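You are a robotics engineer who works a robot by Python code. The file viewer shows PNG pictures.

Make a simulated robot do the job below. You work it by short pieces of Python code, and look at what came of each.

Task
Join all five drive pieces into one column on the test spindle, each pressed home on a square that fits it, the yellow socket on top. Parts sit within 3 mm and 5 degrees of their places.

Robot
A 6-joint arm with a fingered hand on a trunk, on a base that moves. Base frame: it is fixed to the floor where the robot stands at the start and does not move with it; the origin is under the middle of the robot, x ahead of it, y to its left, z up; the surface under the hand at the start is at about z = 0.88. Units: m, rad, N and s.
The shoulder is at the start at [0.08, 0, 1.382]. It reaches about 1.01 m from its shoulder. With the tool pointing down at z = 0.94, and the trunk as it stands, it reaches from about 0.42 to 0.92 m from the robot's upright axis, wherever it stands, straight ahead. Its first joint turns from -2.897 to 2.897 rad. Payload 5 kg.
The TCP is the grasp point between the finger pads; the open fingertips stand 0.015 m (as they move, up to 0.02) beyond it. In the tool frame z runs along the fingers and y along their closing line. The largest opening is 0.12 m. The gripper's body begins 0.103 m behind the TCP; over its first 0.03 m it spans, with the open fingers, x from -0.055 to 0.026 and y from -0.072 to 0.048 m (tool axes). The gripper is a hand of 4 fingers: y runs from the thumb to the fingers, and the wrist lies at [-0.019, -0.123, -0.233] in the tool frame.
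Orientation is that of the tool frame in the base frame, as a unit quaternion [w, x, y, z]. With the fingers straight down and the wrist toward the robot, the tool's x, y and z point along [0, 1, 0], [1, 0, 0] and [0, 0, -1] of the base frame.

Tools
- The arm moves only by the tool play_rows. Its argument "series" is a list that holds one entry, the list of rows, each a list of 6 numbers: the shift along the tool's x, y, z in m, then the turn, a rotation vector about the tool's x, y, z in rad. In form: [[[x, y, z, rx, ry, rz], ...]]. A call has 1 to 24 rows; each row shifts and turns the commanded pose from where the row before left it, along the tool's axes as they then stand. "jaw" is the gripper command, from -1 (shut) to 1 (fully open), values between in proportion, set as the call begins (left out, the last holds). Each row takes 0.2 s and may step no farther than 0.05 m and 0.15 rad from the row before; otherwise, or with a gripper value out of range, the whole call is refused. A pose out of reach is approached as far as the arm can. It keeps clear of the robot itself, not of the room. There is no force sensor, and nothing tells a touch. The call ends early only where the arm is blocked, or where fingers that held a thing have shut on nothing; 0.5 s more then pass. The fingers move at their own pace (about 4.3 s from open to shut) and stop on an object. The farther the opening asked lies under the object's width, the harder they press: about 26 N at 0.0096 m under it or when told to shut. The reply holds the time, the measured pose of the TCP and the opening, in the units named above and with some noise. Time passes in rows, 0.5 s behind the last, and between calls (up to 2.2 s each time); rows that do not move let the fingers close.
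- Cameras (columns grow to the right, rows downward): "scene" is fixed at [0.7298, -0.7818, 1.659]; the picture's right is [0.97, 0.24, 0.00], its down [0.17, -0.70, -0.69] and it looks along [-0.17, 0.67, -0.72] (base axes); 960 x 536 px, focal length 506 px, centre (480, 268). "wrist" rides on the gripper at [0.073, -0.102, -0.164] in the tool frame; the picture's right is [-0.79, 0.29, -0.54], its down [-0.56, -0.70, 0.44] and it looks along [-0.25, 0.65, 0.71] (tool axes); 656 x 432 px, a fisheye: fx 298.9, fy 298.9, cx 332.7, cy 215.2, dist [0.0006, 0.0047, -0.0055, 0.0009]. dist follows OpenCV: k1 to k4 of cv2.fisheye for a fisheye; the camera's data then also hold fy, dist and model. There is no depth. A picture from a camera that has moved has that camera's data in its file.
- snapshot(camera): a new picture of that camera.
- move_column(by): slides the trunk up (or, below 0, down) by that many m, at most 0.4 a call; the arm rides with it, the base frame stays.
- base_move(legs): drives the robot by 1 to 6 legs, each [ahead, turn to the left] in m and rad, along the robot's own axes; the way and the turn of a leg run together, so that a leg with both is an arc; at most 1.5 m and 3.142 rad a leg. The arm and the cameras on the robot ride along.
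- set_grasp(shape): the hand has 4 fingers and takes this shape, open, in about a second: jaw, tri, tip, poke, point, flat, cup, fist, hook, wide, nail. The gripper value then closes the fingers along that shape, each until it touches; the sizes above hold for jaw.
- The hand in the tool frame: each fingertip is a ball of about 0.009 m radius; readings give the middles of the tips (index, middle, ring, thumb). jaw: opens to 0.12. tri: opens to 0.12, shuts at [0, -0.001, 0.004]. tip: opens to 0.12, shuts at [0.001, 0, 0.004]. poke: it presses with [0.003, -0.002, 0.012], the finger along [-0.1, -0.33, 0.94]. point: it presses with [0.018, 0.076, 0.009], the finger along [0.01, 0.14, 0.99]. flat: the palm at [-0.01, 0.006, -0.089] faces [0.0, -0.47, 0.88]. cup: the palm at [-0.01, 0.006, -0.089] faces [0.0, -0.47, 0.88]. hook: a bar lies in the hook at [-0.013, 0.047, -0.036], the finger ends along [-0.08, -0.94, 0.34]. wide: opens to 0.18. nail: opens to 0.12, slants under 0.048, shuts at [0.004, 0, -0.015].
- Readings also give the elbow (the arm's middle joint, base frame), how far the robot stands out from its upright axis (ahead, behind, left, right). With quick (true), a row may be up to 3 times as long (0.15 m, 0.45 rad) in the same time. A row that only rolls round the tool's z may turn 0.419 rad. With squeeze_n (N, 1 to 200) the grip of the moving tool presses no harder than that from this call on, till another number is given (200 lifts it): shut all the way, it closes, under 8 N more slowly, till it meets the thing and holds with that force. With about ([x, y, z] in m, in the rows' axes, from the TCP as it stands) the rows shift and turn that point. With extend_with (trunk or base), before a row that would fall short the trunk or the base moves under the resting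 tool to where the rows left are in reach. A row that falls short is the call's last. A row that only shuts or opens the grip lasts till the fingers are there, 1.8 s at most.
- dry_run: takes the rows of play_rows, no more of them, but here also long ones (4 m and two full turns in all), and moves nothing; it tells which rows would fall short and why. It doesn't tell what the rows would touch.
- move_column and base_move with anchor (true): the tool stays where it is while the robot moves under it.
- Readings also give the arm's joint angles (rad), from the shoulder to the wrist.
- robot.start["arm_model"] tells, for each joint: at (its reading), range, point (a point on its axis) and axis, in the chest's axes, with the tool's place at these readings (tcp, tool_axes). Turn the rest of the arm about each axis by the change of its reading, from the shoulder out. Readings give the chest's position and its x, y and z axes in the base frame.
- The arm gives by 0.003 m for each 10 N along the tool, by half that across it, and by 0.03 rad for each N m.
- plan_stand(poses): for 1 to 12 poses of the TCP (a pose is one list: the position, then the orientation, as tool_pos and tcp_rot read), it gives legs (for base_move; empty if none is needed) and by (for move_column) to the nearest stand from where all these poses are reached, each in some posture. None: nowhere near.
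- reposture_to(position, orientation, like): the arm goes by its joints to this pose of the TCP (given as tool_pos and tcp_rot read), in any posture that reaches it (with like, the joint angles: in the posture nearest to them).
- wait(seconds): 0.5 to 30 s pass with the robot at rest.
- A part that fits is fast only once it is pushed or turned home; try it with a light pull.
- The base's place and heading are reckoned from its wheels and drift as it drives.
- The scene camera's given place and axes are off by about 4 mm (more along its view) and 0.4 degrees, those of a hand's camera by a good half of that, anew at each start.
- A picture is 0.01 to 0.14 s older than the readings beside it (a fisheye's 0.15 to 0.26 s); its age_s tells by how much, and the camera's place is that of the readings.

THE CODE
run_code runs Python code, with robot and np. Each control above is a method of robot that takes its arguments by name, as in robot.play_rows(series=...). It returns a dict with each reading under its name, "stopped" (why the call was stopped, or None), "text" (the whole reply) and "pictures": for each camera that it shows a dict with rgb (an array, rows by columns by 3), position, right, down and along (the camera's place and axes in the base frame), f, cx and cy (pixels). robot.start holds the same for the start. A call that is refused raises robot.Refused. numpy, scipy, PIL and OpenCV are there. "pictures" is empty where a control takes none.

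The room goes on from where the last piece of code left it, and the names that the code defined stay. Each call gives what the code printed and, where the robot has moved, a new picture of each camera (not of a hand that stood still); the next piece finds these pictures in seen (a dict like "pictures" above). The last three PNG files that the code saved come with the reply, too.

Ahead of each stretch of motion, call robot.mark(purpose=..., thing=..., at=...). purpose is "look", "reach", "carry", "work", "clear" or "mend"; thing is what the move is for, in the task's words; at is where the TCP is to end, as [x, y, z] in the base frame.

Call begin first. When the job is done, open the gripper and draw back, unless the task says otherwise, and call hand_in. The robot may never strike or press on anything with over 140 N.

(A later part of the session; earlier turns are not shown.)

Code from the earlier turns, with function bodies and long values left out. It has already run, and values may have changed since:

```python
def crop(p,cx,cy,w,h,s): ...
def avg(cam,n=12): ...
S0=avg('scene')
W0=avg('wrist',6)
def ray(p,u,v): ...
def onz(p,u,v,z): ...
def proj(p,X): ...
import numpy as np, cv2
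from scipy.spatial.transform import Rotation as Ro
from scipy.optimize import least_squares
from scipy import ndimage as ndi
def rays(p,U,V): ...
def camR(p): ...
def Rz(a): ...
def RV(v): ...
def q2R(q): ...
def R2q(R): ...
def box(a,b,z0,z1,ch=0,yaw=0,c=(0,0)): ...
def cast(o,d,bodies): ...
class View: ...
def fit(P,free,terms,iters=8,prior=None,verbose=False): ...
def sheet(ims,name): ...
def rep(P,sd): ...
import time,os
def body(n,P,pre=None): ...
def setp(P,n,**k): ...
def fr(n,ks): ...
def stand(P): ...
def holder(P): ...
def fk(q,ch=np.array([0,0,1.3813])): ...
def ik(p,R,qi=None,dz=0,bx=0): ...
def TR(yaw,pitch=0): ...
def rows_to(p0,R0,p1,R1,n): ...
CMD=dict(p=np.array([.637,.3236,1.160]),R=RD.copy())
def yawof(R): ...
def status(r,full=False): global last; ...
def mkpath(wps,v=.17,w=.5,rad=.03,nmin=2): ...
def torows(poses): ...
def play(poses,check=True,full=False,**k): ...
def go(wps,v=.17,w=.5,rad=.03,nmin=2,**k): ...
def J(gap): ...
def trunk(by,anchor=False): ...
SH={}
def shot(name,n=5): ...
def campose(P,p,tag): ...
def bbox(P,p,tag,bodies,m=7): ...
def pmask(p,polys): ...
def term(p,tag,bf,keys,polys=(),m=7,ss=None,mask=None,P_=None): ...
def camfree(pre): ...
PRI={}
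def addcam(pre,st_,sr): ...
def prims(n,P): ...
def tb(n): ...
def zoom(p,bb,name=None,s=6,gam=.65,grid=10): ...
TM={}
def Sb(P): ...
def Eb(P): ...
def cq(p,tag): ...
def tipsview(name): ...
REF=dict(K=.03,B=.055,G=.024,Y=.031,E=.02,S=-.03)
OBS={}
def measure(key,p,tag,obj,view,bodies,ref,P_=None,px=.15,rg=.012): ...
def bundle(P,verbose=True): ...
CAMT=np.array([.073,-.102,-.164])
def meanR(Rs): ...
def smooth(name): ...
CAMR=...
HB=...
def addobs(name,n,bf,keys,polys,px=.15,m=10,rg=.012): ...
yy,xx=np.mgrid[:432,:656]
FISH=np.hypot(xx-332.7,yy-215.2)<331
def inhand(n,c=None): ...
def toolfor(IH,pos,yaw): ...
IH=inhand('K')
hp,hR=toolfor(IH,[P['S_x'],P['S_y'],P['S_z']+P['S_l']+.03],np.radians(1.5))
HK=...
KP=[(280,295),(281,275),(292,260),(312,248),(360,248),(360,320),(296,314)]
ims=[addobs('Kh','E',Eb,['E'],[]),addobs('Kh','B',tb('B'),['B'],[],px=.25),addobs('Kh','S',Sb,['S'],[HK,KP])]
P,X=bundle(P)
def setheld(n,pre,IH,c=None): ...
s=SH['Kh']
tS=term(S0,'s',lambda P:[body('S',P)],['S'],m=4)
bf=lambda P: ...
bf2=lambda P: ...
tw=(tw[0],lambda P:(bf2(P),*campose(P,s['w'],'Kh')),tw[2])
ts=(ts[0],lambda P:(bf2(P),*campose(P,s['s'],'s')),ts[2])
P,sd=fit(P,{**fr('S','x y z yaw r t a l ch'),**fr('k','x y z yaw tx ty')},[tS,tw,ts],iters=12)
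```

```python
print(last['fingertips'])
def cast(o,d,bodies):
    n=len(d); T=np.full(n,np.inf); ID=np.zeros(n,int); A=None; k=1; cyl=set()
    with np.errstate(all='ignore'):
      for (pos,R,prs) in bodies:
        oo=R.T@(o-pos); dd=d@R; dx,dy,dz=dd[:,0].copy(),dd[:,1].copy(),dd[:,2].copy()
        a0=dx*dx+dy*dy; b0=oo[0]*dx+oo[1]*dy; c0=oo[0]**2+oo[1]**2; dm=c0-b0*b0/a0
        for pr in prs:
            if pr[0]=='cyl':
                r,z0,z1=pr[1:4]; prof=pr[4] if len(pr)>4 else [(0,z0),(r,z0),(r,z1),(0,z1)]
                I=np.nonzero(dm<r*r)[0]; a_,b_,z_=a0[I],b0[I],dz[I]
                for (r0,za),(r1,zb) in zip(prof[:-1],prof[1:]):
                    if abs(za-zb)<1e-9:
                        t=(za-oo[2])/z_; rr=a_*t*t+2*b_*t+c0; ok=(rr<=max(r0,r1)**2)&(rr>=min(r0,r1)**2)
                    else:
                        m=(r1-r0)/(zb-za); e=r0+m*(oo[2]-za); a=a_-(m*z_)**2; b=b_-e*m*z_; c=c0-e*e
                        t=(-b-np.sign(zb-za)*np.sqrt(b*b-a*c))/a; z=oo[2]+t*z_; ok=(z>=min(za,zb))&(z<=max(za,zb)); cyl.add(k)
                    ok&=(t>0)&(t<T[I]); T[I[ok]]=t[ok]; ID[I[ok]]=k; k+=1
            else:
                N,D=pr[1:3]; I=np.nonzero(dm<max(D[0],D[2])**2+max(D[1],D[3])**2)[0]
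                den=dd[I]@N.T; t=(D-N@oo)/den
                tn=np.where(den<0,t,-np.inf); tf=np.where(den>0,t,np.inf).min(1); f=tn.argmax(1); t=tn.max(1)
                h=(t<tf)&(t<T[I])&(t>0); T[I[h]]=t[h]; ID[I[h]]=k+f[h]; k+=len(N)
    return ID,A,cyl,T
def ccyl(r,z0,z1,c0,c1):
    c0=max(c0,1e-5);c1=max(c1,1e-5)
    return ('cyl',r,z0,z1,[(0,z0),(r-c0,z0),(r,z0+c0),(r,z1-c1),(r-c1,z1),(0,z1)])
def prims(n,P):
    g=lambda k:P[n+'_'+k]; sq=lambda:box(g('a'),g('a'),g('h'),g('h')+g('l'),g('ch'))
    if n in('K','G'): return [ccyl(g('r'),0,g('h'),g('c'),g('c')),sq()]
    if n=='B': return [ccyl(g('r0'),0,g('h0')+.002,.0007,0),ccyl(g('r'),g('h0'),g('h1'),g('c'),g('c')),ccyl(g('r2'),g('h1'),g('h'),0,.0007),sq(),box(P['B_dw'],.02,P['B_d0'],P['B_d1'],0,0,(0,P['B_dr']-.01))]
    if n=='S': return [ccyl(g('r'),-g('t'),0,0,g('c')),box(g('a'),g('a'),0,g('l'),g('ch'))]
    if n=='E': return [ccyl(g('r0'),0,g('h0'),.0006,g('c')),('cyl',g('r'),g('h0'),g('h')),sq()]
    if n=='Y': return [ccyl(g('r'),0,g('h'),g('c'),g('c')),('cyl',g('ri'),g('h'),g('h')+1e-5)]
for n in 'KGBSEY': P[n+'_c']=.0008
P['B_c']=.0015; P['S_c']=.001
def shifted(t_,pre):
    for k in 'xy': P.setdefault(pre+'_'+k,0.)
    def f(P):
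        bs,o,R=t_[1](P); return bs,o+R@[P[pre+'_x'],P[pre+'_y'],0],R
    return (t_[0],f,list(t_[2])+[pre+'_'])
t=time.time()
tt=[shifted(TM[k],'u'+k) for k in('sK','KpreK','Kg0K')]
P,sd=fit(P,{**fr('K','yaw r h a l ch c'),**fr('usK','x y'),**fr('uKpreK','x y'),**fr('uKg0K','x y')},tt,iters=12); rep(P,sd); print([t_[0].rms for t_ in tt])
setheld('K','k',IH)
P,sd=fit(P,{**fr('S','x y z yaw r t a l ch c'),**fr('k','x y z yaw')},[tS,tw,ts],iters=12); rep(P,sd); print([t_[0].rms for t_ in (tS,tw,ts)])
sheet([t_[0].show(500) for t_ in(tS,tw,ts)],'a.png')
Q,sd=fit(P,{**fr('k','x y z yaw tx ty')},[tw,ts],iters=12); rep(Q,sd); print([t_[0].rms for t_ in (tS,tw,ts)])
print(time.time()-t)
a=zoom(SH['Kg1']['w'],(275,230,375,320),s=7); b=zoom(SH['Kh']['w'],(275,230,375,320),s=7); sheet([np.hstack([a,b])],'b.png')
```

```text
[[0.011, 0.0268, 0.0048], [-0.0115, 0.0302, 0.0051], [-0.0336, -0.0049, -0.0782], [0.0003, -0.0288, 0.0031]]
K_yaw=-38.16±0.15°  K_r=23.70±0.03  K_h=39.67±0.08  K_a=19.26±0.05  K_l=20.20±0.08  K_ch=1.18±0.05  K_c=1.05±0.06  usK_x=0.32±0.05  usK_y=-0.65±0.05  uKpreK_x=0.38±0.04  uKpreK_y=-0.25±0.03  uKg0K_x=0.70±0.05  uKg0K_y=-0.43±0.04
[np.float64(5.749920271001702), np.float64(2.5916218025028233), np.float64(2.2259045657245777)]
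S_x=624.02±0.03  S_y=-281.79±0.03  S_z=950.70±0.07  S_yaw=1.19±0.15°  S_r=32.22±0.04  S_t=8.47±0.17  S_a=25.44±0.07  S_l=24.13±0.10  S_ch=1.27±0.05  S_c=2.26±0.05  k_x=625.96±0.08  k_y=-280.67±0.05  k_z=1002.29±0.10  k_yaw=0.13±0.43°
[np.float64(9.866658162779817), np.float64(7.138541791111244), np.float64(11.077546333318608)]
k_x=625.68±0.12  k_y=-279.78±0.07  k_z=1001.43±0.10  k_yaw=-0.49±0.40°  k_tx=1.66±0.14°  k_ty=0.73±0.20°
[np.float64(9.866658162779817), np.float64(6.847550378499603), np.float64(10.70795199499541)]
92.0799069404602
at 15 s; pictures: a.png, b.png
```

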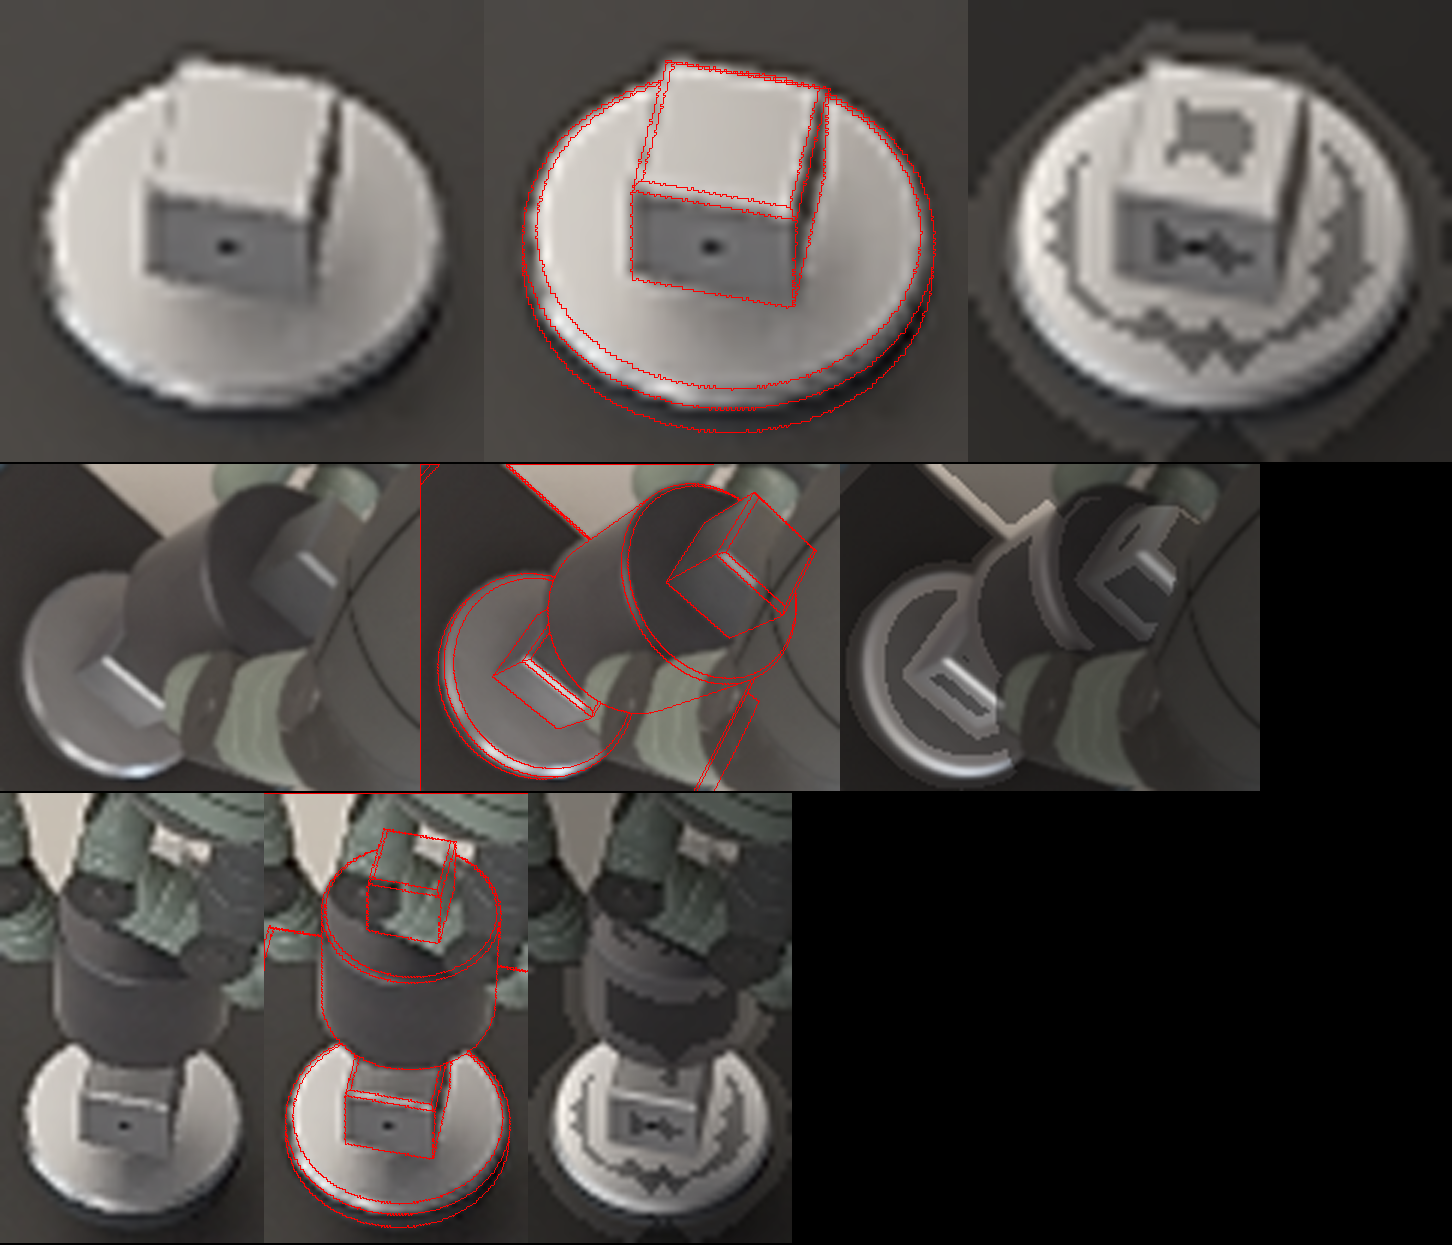

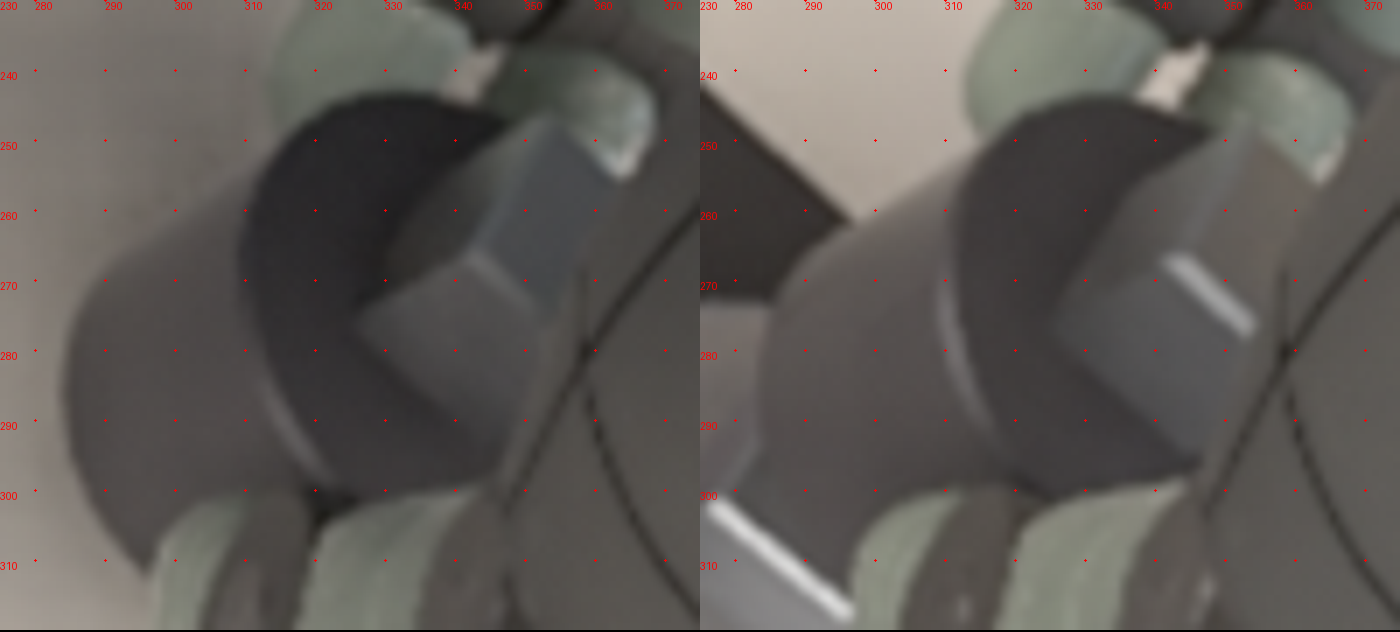

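```python
def IHfrom(pos,yaw,tx=0,ty=0,c=None):
    c=c or CMD; R=RV(np.radians([tx,ty,0]))@Rz(np.radians(yaw)); return c['R'].T@(np.array(pos)-c['p']),c['R'].T@R
IH=IHfrom([.6253,-.2802,1.0020],.3,1.0,.3)
SX=np.array([P['S_x'],P['S_y']]); SY=np.radians(1.3)
a,b=toolfor(IH,[*SX,P['S_z']+P['S_l']+.003],SY)
go([(a,b)],v=.05,nmin=4)
s=shot('Kn'); smooth('Kn')
sheet([zoom(s['w'],(240,220,400,360),s=6),zoom(s['s'],(450,290,540,365),s=10)],'a.png')
```

```text
t 16.0 stop None pos [ 0.6215 -0.277   1.0108] err mm [0.1 2.2 0.4] rot err deg [0.03 0.21 0.03] gap 0.0365 chest [0.001, -0.0011, 1.377]
cam in cmd tool [ 0.0734 -0.1001 -0.1649] in meas tool [ 0.0715 -0.1013 -0.164 ]
at 16 s; pictures: scene, wrist, a.png
```

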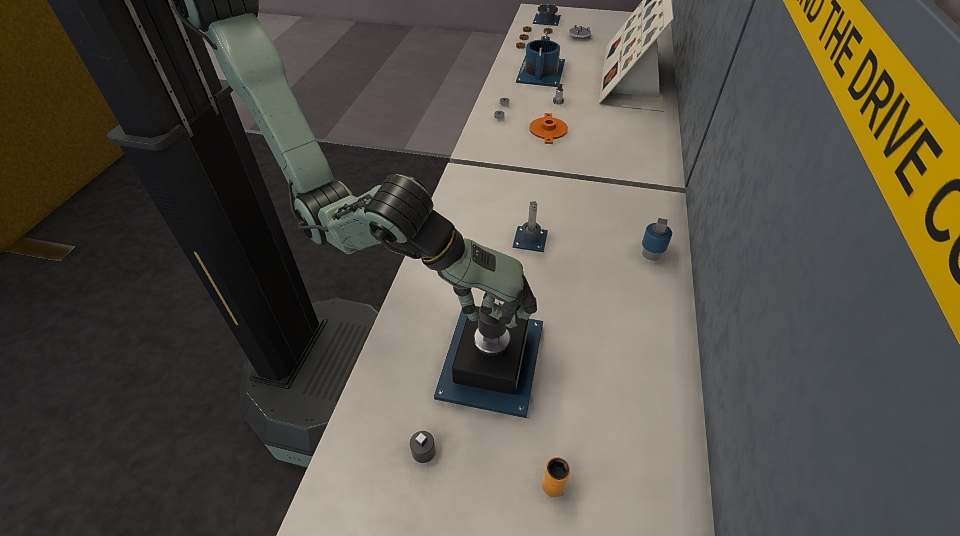

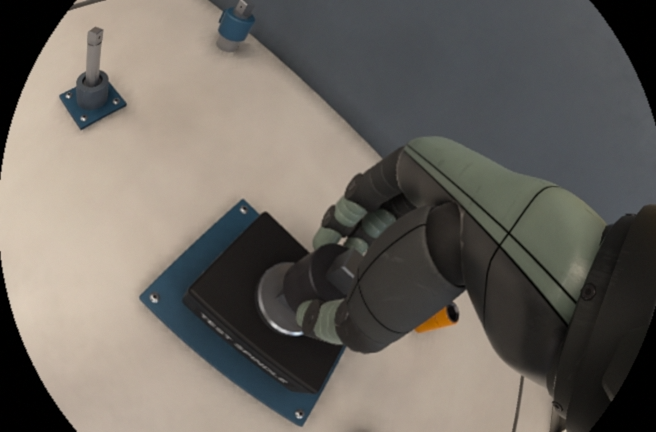

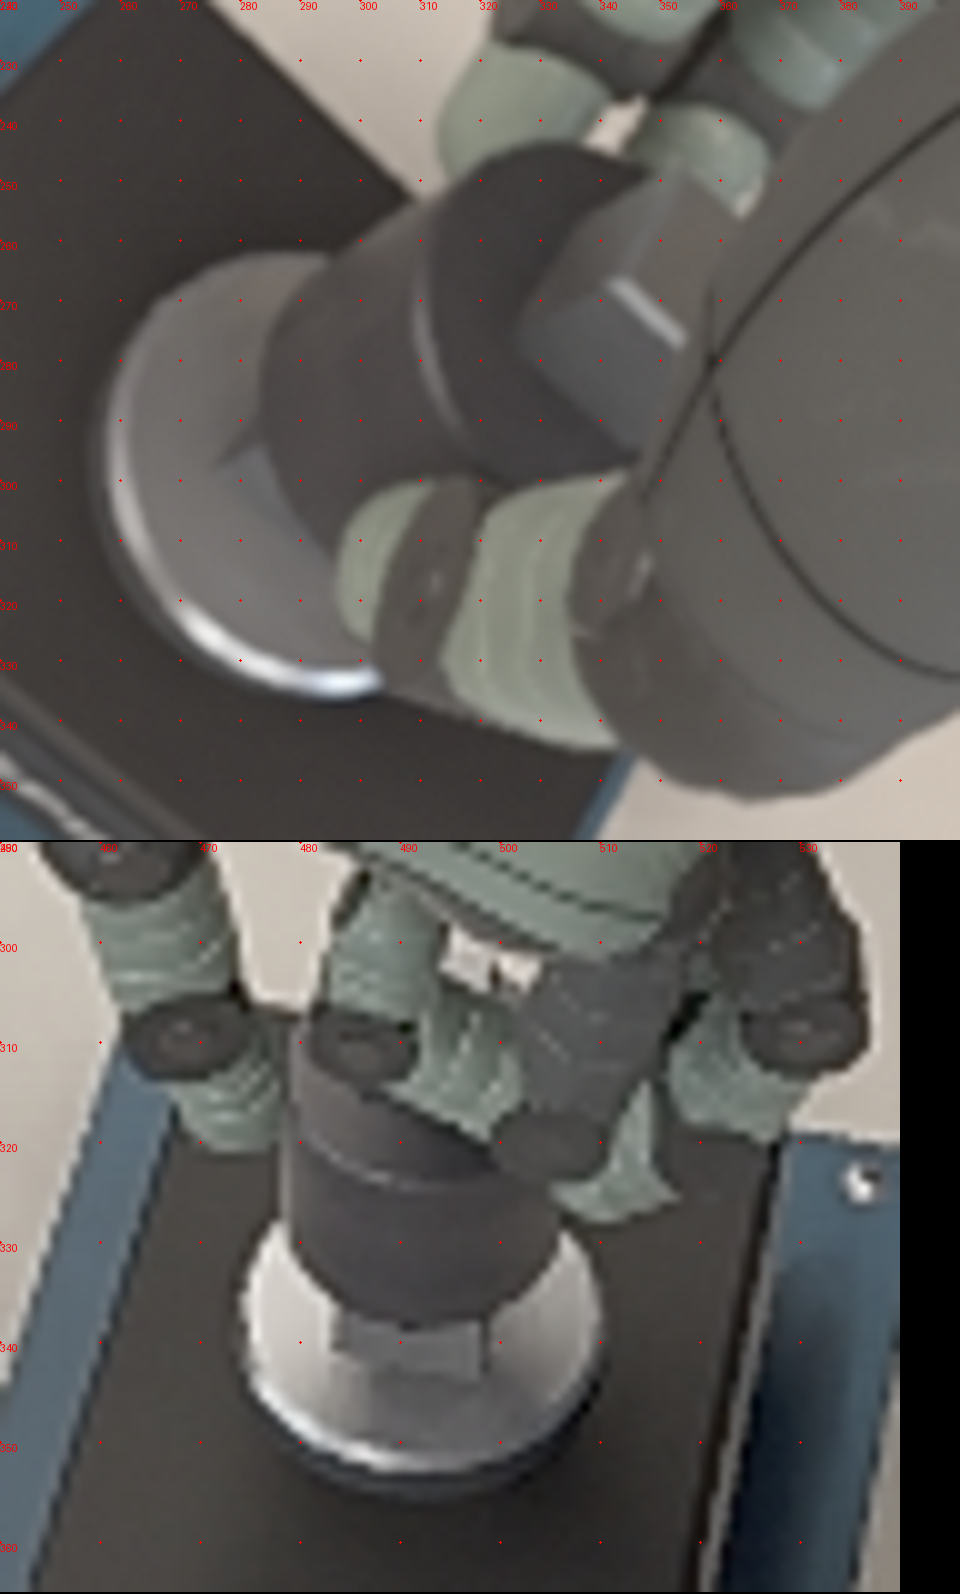

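```python
def term2(p,tag,bf,extra,keys,polys=(),m=6,ss=None):
    t_=term(p,tag,bf,keys,polys,m=m,ss=ss); return (t_[0],lambda P:(bf(P)+extra(P),*campose(P,p,tag)),t_[2])
t=time.time()
addobs('Kn','E',Eb,['E'],[]);addobs('Kn','B',tb('B'),['B'],[],px=.25);addobs('Kn','S',Sb,['S'],[HK,KP])
def locate(name,targets):
    """solve only this shot's pose from its observations against known points"""
    ks=['n'+name+'_'+k for k in('x','y','z','rx','ry','rz')]; obs=[o for o in OBS.values() if o['tag']==name and o['obj'] in targets]
    def f(x):
        Q={**P,**dict(zip(ks,x))}; r=[Q[k]/PRI[k][1]/1.5 for k in ks]
        for o in obs:
            c,R=campose(Q,o['p'],name); Y=R.T@(targets[o['obj']]-c); d=np.linalg.norm(Y); d0=np.linalg.norm(o['X'])
            r+=list((Y/d-o['X']/d0)*o['p']['f']/o['px'])+[(d/d0-1)/o['rg']]
        return r
    s_=least_squares(f,np.zeros(6),x_scale=.001); P.update(dict(zip(ks,s_.x))); print('shot',s_.x[:3]*1e3,np.degrees(s_.x[3:]),s_.cost*2)
locate('Kn',X)
setheld('K','k',IH)
ex=lambda P:Sb(P)[1:]
tw=term2(s['w'],'Kn',bf,ex,['S','k'],[HK],ss=3)
ts=term2(s['s'],'s',bf,ex,['S','k'],[[(460,280),(460,321),(477,321),(478,308),(484,315),(498,321),(502,325),(508,328),(520,328),(520,280)]],m=4)
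Q,sd=fit(P,{**fr('k','x y z yaw')},[tw,ts],iters=8); rep(Q,sd); print([t_[0].rms for t_ in (tw,ts)])
Q,sd=fit(Q,{**fr('k','x y z yaw tx ty'),**fr('S','x y z')},[tw,ts],iters=8); rep(Q,sd); print([t_[0].rms for t_ in (tw,ts)])
sheet([t_[0].show(500) for t_ in(tw,ts)],'a.png'); print(time.time()-t)
```

```text
KnE {'a': np.float64(-0.32), 'b': np.float64(-0.42), 'd': np.float64(0.71)} 5.6
KnB {'a': np.float64(-0.16), 'b': np.float64(-0.44), 'd': np.float64(-11.25)} 9.3
KnS {'a': np.float64(-0.83), 'b': np.float64(0.08), 'd': np.float64(0.43)} 8.0
shot [ 0.5501  0.2991 -0.1493] [-0.0346  0.0119 -0.0343] 5.113412186116224
k_x=624.40±0.08  k_y=-281.77±0.06  k_z=979.10±0.11  k_yaw=0.31±0.42°
[np.float64(8.025121448624732), np.float64(12.66873996350141)]
k_x=624.14±0.11  k_y=-281.57±0.10  k_z=978.88±0.13  k_yaw=0.48±0.40°  k_tx=0.37±0.18°  k_ty=0.44±0.19°  S_x=624.19±0.04  S_y=-281.80±0.05  S_z=951.01±0.08
[np.float64(7.469088199008707), np.float64(12.642939718386058)]
29.219951629638672
at 16 s; pictures: a.png
```

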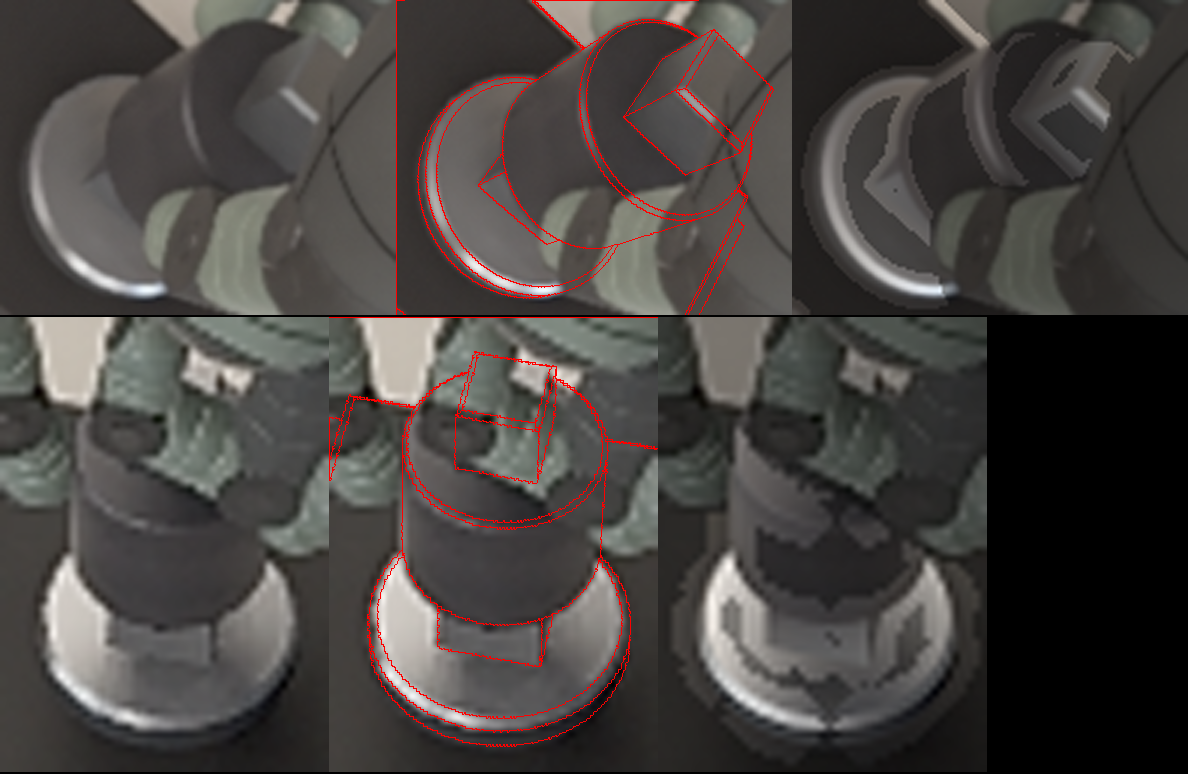

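```python
IH=IHfrom([.6242,-.2817,.9790],.6,.15,.15)
home=toolfor(IH,[*SX,.951],SY)
robot.mark(purpose='work',thing='black drive piece',at=list(home[0]))
go([toolfor(IH,[*SX,.977],SY),toolfor(IH,[*SX,.968],SY)],v=.02,nmin=3,rad=.001)
s=shot('Ki'); smooth('Ki'); print(last['fingertips'])
def cmp(names,wb=(250,225,380,345),sb=(460,295,530,360),ws=5,ss=9,name='a.png'):
    sheet([np.hstack([zoom(SH[k]['w'],wb,s=ws) for k in names]),np.hstack([zoom(SH[k]['s'],sb,s=ss) for k in names])],name)
cmp(['Kn','Ki'])
```

```text
t 17.1 stop None pos [ 0.6214 -0.2787  0.9997] err mm [0.3 0.6 0.3] rot err deg [-0.09 -0.15 -0.25] gap 0.0365 chest [0.001, -0.0011, 1.377]
cam in cmd tool [ 0.0747 -0.1016 -0.1651] in meas tool [ 0.0734 -0.102  -0.1652]
[[0.011, 0.0268, 0.0048], [-0.0115, 0.0302, 0.0051], [-0.0336, -0.0049, -0.0782], [0.0003, -0.0288, 0.0031]]
at 17 s; pictures: scene, wrist, a.png
```

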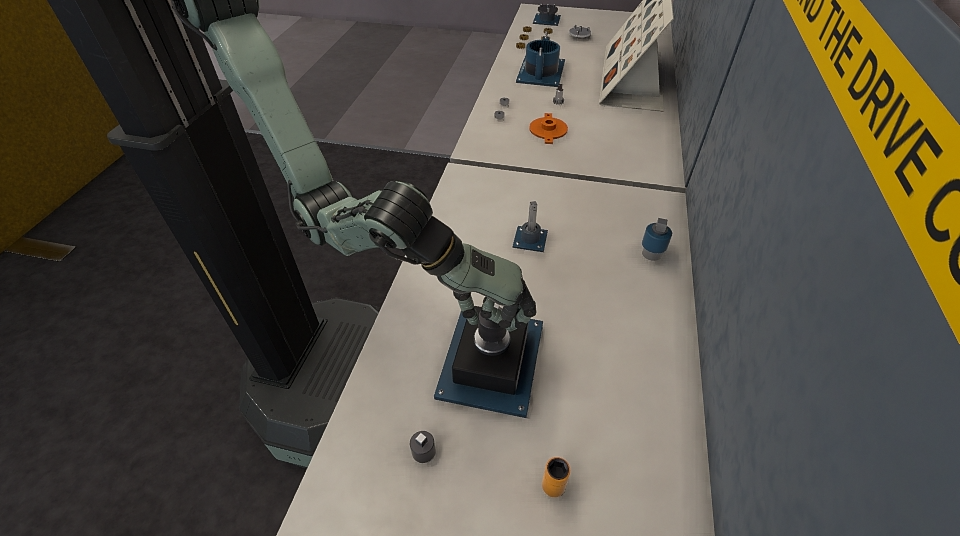

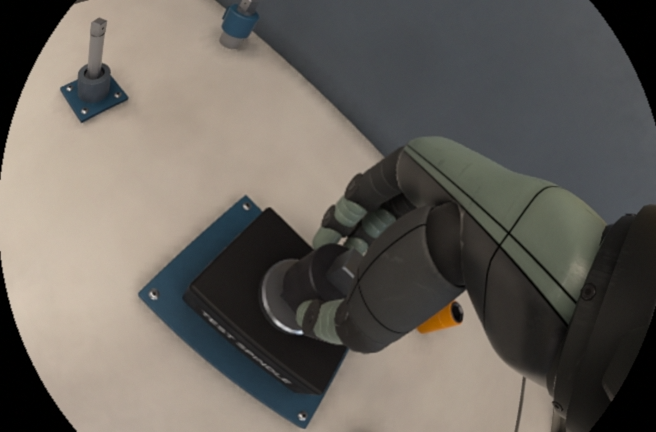

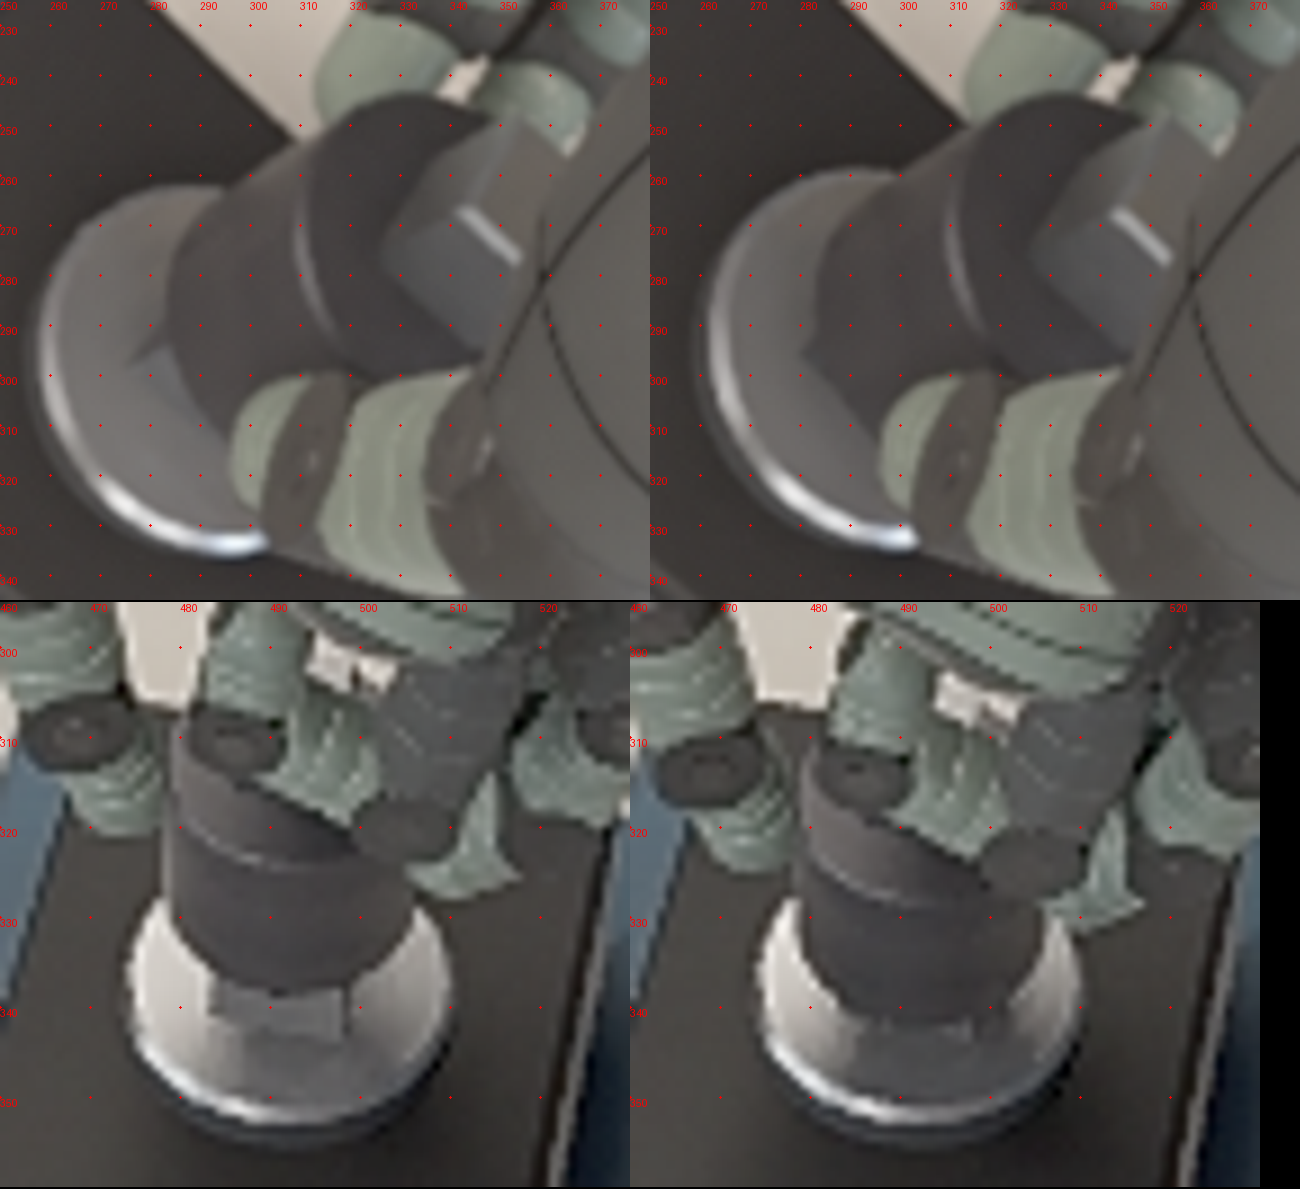

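```python
go([toolfor(IH,[*SX,.944],SY)],v=.025,nmin=3)
s=shot('Kp'); smooth('Kp'); print(last['fingertips'])
cmp(['Ki','Kp'])
setp(P,'k',x=SX[0],y=SX[1],z=.952,yaw=SY,tx=0,ty=0)
def kz(s):
    ts=term2(s['s'],'s',bf,ex,['S','k'],[[(460,280),(460,332),(477,332),(478,317),(484,324),(498,330),(502,335),(508,338),(520,338),(520,280)]],m=4)
    Q,sd=fit(P,fr('k','z'),[ts],iters=8); rep(Q,sd); return ts[0].show(400)
sheet([kz(s)],'b.png')
```

```text
t 18.9 stop None pos [ 0.6216 -0.2785  0.9819] err mm [0.5 0.8 6.5] rot err deg [-0.38 -0.51 -0.25] gap 0.0368 chest [-0.0004, -0.0005, 1.3768]
cam in cmd tool [ 0.0762 -0.1014 -0.171 ] in meas tool [ 0.0738 -0.1013 -0.1658]
[[0.011, 0.0268, 0.0048], [-0.0119, 0.0296, 0.0048], [-0.0336, -0.0049, -0.0782], [0.0003, -0.0288, 0.0031]]
k_z=950.31±0.26
at 19 s; pictures: scene, wrist, a.png, b.png
```

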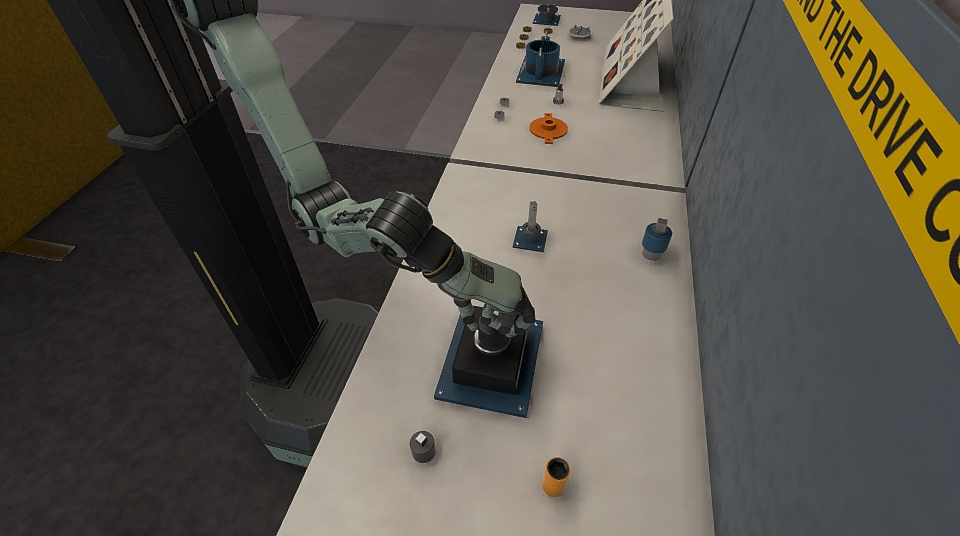

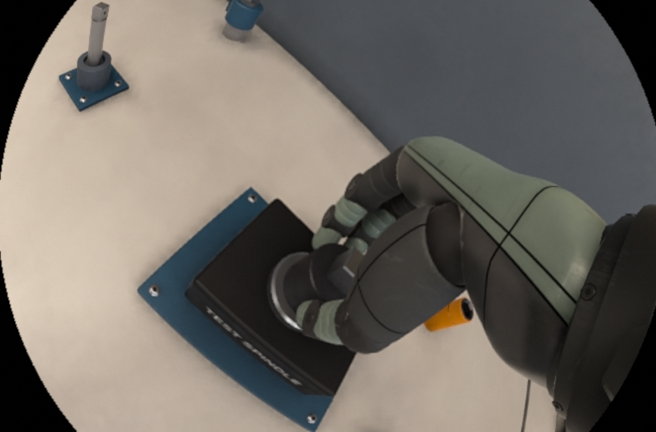

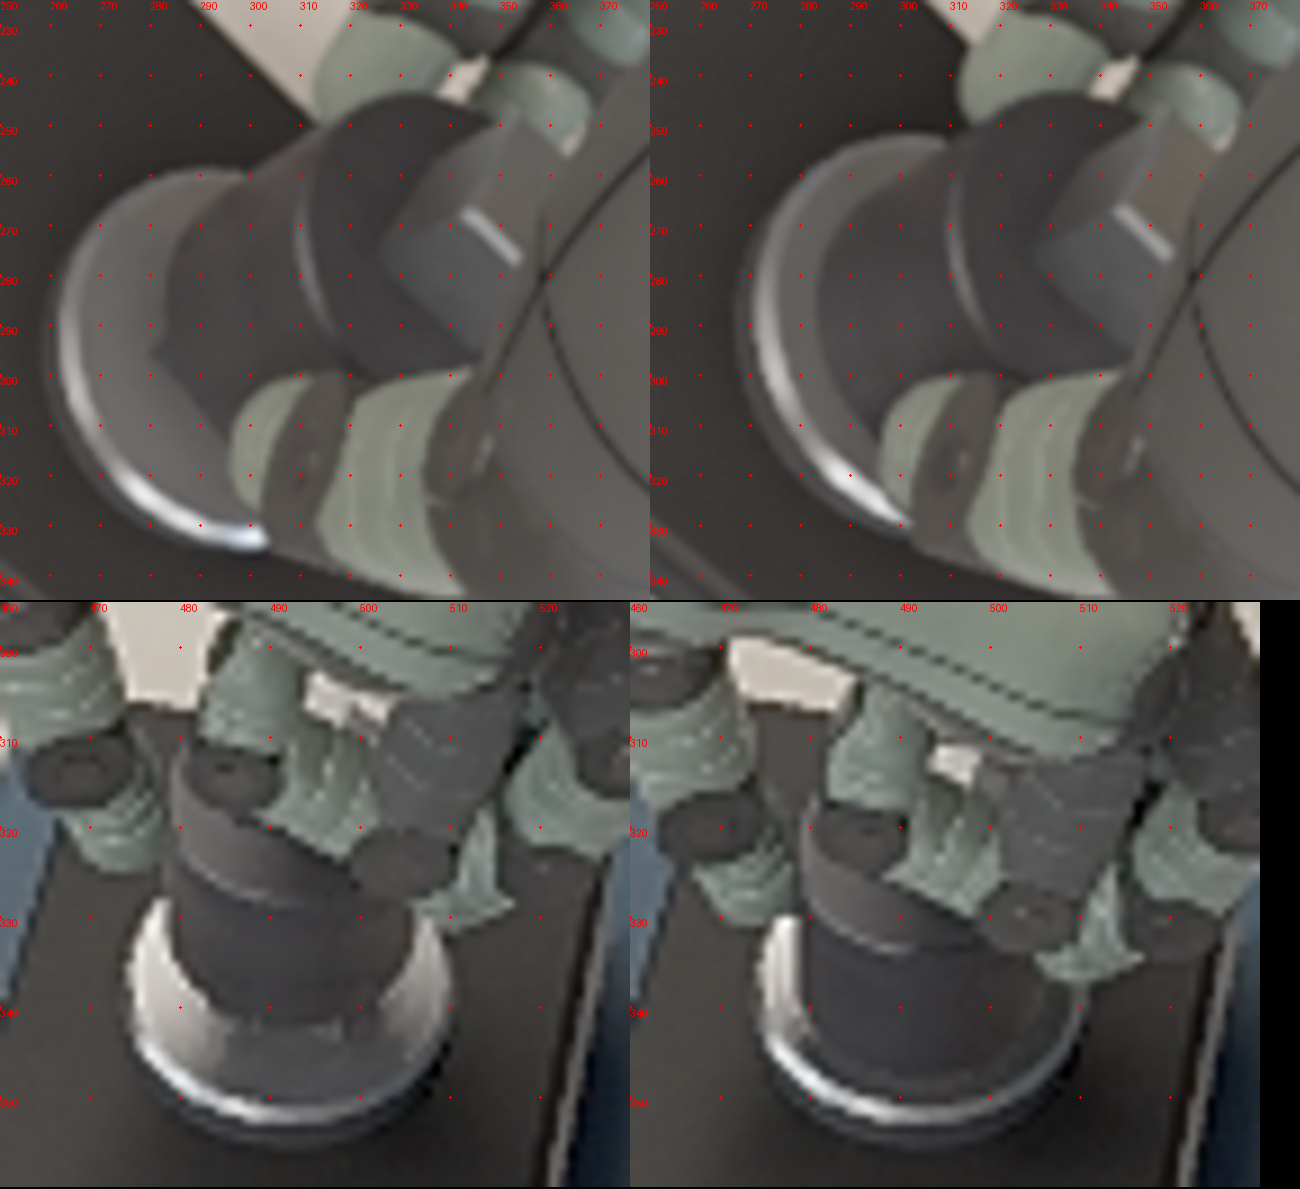

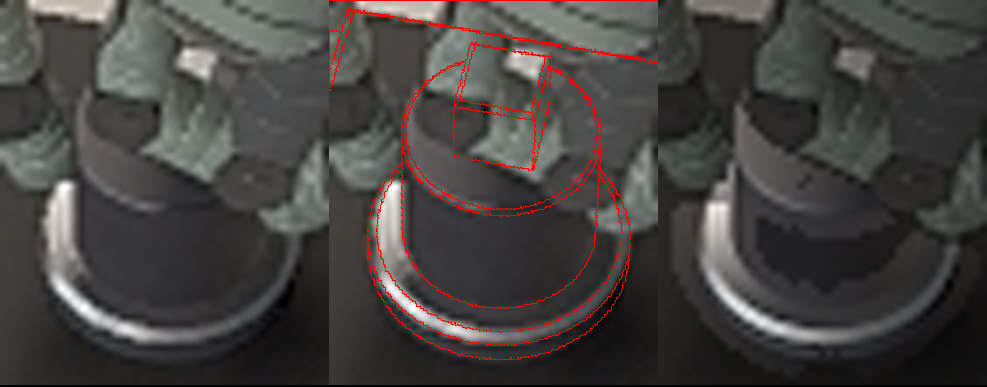

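```python
go([toolfor(IH,[*SX,.9527],SY)],v=.025,nmin=3)
s=shot('Kt'); smooth('Kt'); print(last['fingertips'])
cmp(['Kp','Kt']); kz(s)
def shift(a,b,bb):
    x0,y0,x1,y1=bb; A=a['f32'].mean(-1).astype(np.float32); B=b['f32'].mean(-1).astype(np.float32)
    M=np.array([[1,0,x0],[0,1,y0]],np.float32)
    c,M=cv2.findTransformECC(A[y0:y1,x0:x1].copy(),B,M,cv2.MOTION_TRANSLATION,(3,100,1e-6),None,1); return (M[:,2]-[x0,y0]).round(2),round(c,3)
print(shift(SH['Kp']['s'],SH['Kt']['s'],(481,330,496,338)))
print(shift(SH['Kp']['w'],SH['Kt']['w'],(266,270,280,300)),shift(SH['Kp']['w'],SH['Kt']['w'],(303,260,355,290)))
```

```text
t 19.6 stop None pos [ 0.6206 -0.2789  0.9834] err mm [-0.5  0.4 -0.7] rot err deg [-0.   -0.22 -0.34] gap 0.0368 chest [0.0015, -0.0001, 1.3762]
cam in cmd tool [ 0.0752 -0.1014 -0.1645] in meas tool [ 0.074  -0.1008 -0.1656]
[[0.011, 0.0268, 0.0048], [-0.0119, 0.0296, 0.0048], [-0.0336, -0.0049, -0.0782], [0.0003, -0.0288, 0.0031]]
k_z=950.21±0.23
(array([0.02, 0.02]), 0.998)
(array([-0.06,  0.28]), 0.999) (array([-0.34,  0.35]), 0.997)
at 20 s; pictures: scene, wrist, a.png
```

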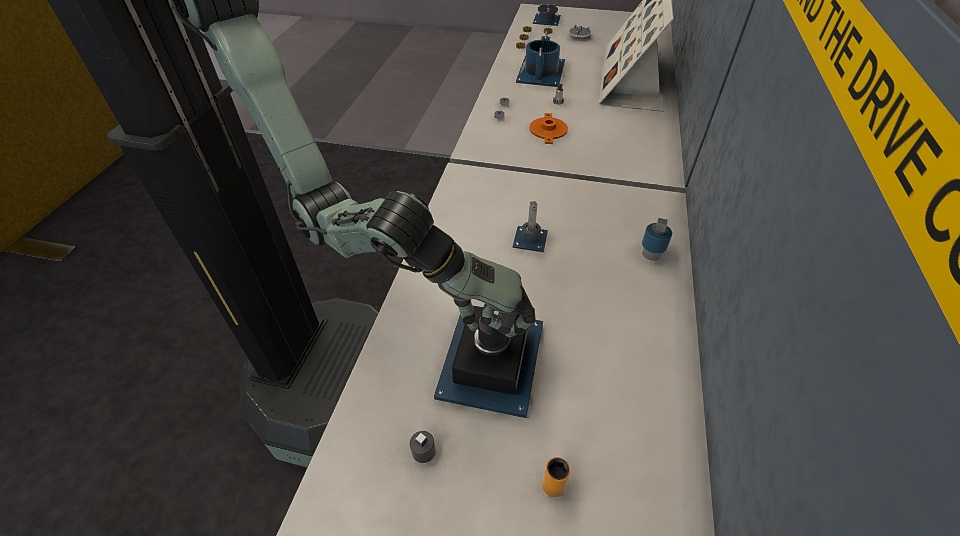

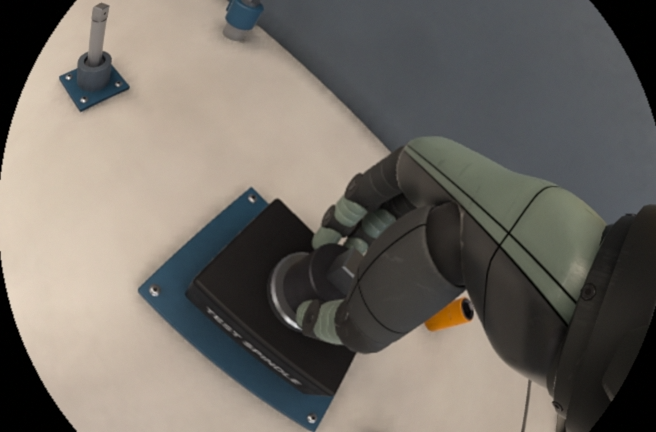

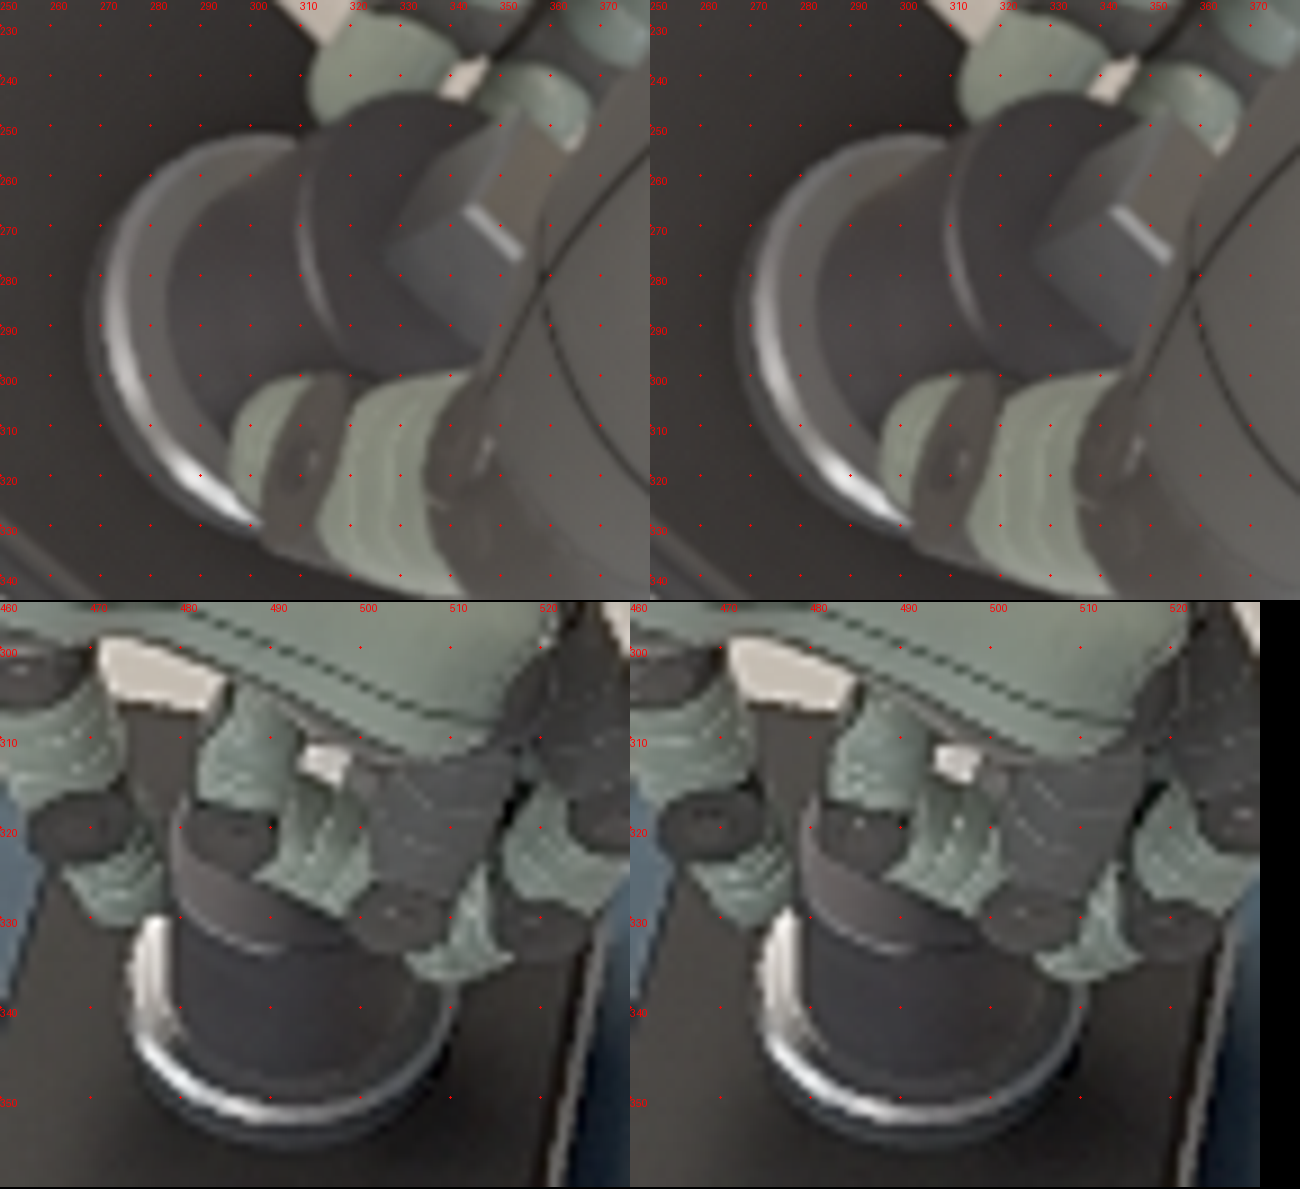

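```python
OFF=np.array([-.001,.0006,0]); Rg=TR(-12)
g=np.array([P['B_x'],P['B_y'],.940])-Rg@OFF
print(ik(g,Rg,dz=-.005))
up=CMD['p']+[0,0,.075]
robot.mark(purpose='clear',thing='black drive piece',at=list(CMD['p']-[0,0,.002]))
play([(CMD['p']-[0,0,.002],CMD['R']),(CMD['p']-[0,0,.002],CMD['R'])],jaw=J(.06))
robot.mark(purpose='reach',thing='blue drive piece',at=list(g))
go([(up,None),(g+[-.003,0,.085],Rg),(g+[0,0,.03],None),(g,None)],v=.16,rad=.028,jaw=J(.07),full=True)
s=shot('Bg0'); smooth('Bg0')
sheet([zoom(s['w'],(240,200,410,370),s=5),zoom(s['s'],(460,295,530,360),s=9)],'a.png')
```

```text
(array([-0.1031,  0.9786,  0.    ,  0.6813, -0.2153, -1.0482,  0.3613]), np.float64(6.888193890229602e-12), np.float64(0.6463692143963886), array([0.4374, 0.0368, 1.1813]))
t 20.5 stop None pos [ 0.6216 -0.2788  0.9823] err mm [0.5 0.5 0.2] rot err deg [-0.25 -0.17 -0.25] gap 0.0445 chest [0.0009, 0.0006, 1.376]
t 25.3 stop None pos [0.9024 0.0651 0.9401] err mm [ 0.5 -0.3  0.1] rot err deg [-0.02 -0.16  0.07] gap 0.0694 chest [0.0011, 0.0007, 1.376]
time: 25.3
tool_pos: [0.9024, 0.0651, 0.9401]
tcp_rot: [0.001, 0.777, 0.63, 0.001]
finger_gap: 0.0694
shape: tri
fingertips: [[0.0113, 0.0441, 0.0049], [-0.0112, 0.0443, 0.0052], [-0.0331, -0.0076, -0.0646], [-0.0004, -0.0454, 0.0034]]
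joint angles: [-0.103, 0.979, 0.0, 0.679, -0.22, -1.042, 0.361]
elbow: [0.4394, 0.0351, 1.1811]
joints allow a turn about the tool's z of: [0.349, -0.698]
trunk travel left (down, up): [-0.656, 0.184]
robot x, y, heading: [-0.0046, -0.0013, 0.002]
stands out: [0.983, 0.296, 0.338, 0.338]
chest position: [0.0011, 0.0007, 1.376]
chest axes: [[1.0, 0.0, -0.0002], [0.0, 1.0, 0.0], [0.0002, 0.0, 1.0]]
cam in cmd tool [ 0.0738 -0.1013 -0.1641] in meas tool [ 0.0742 -0.1014 -0.1643]
at 25 s; pictures: scene, wrist, a.png
```

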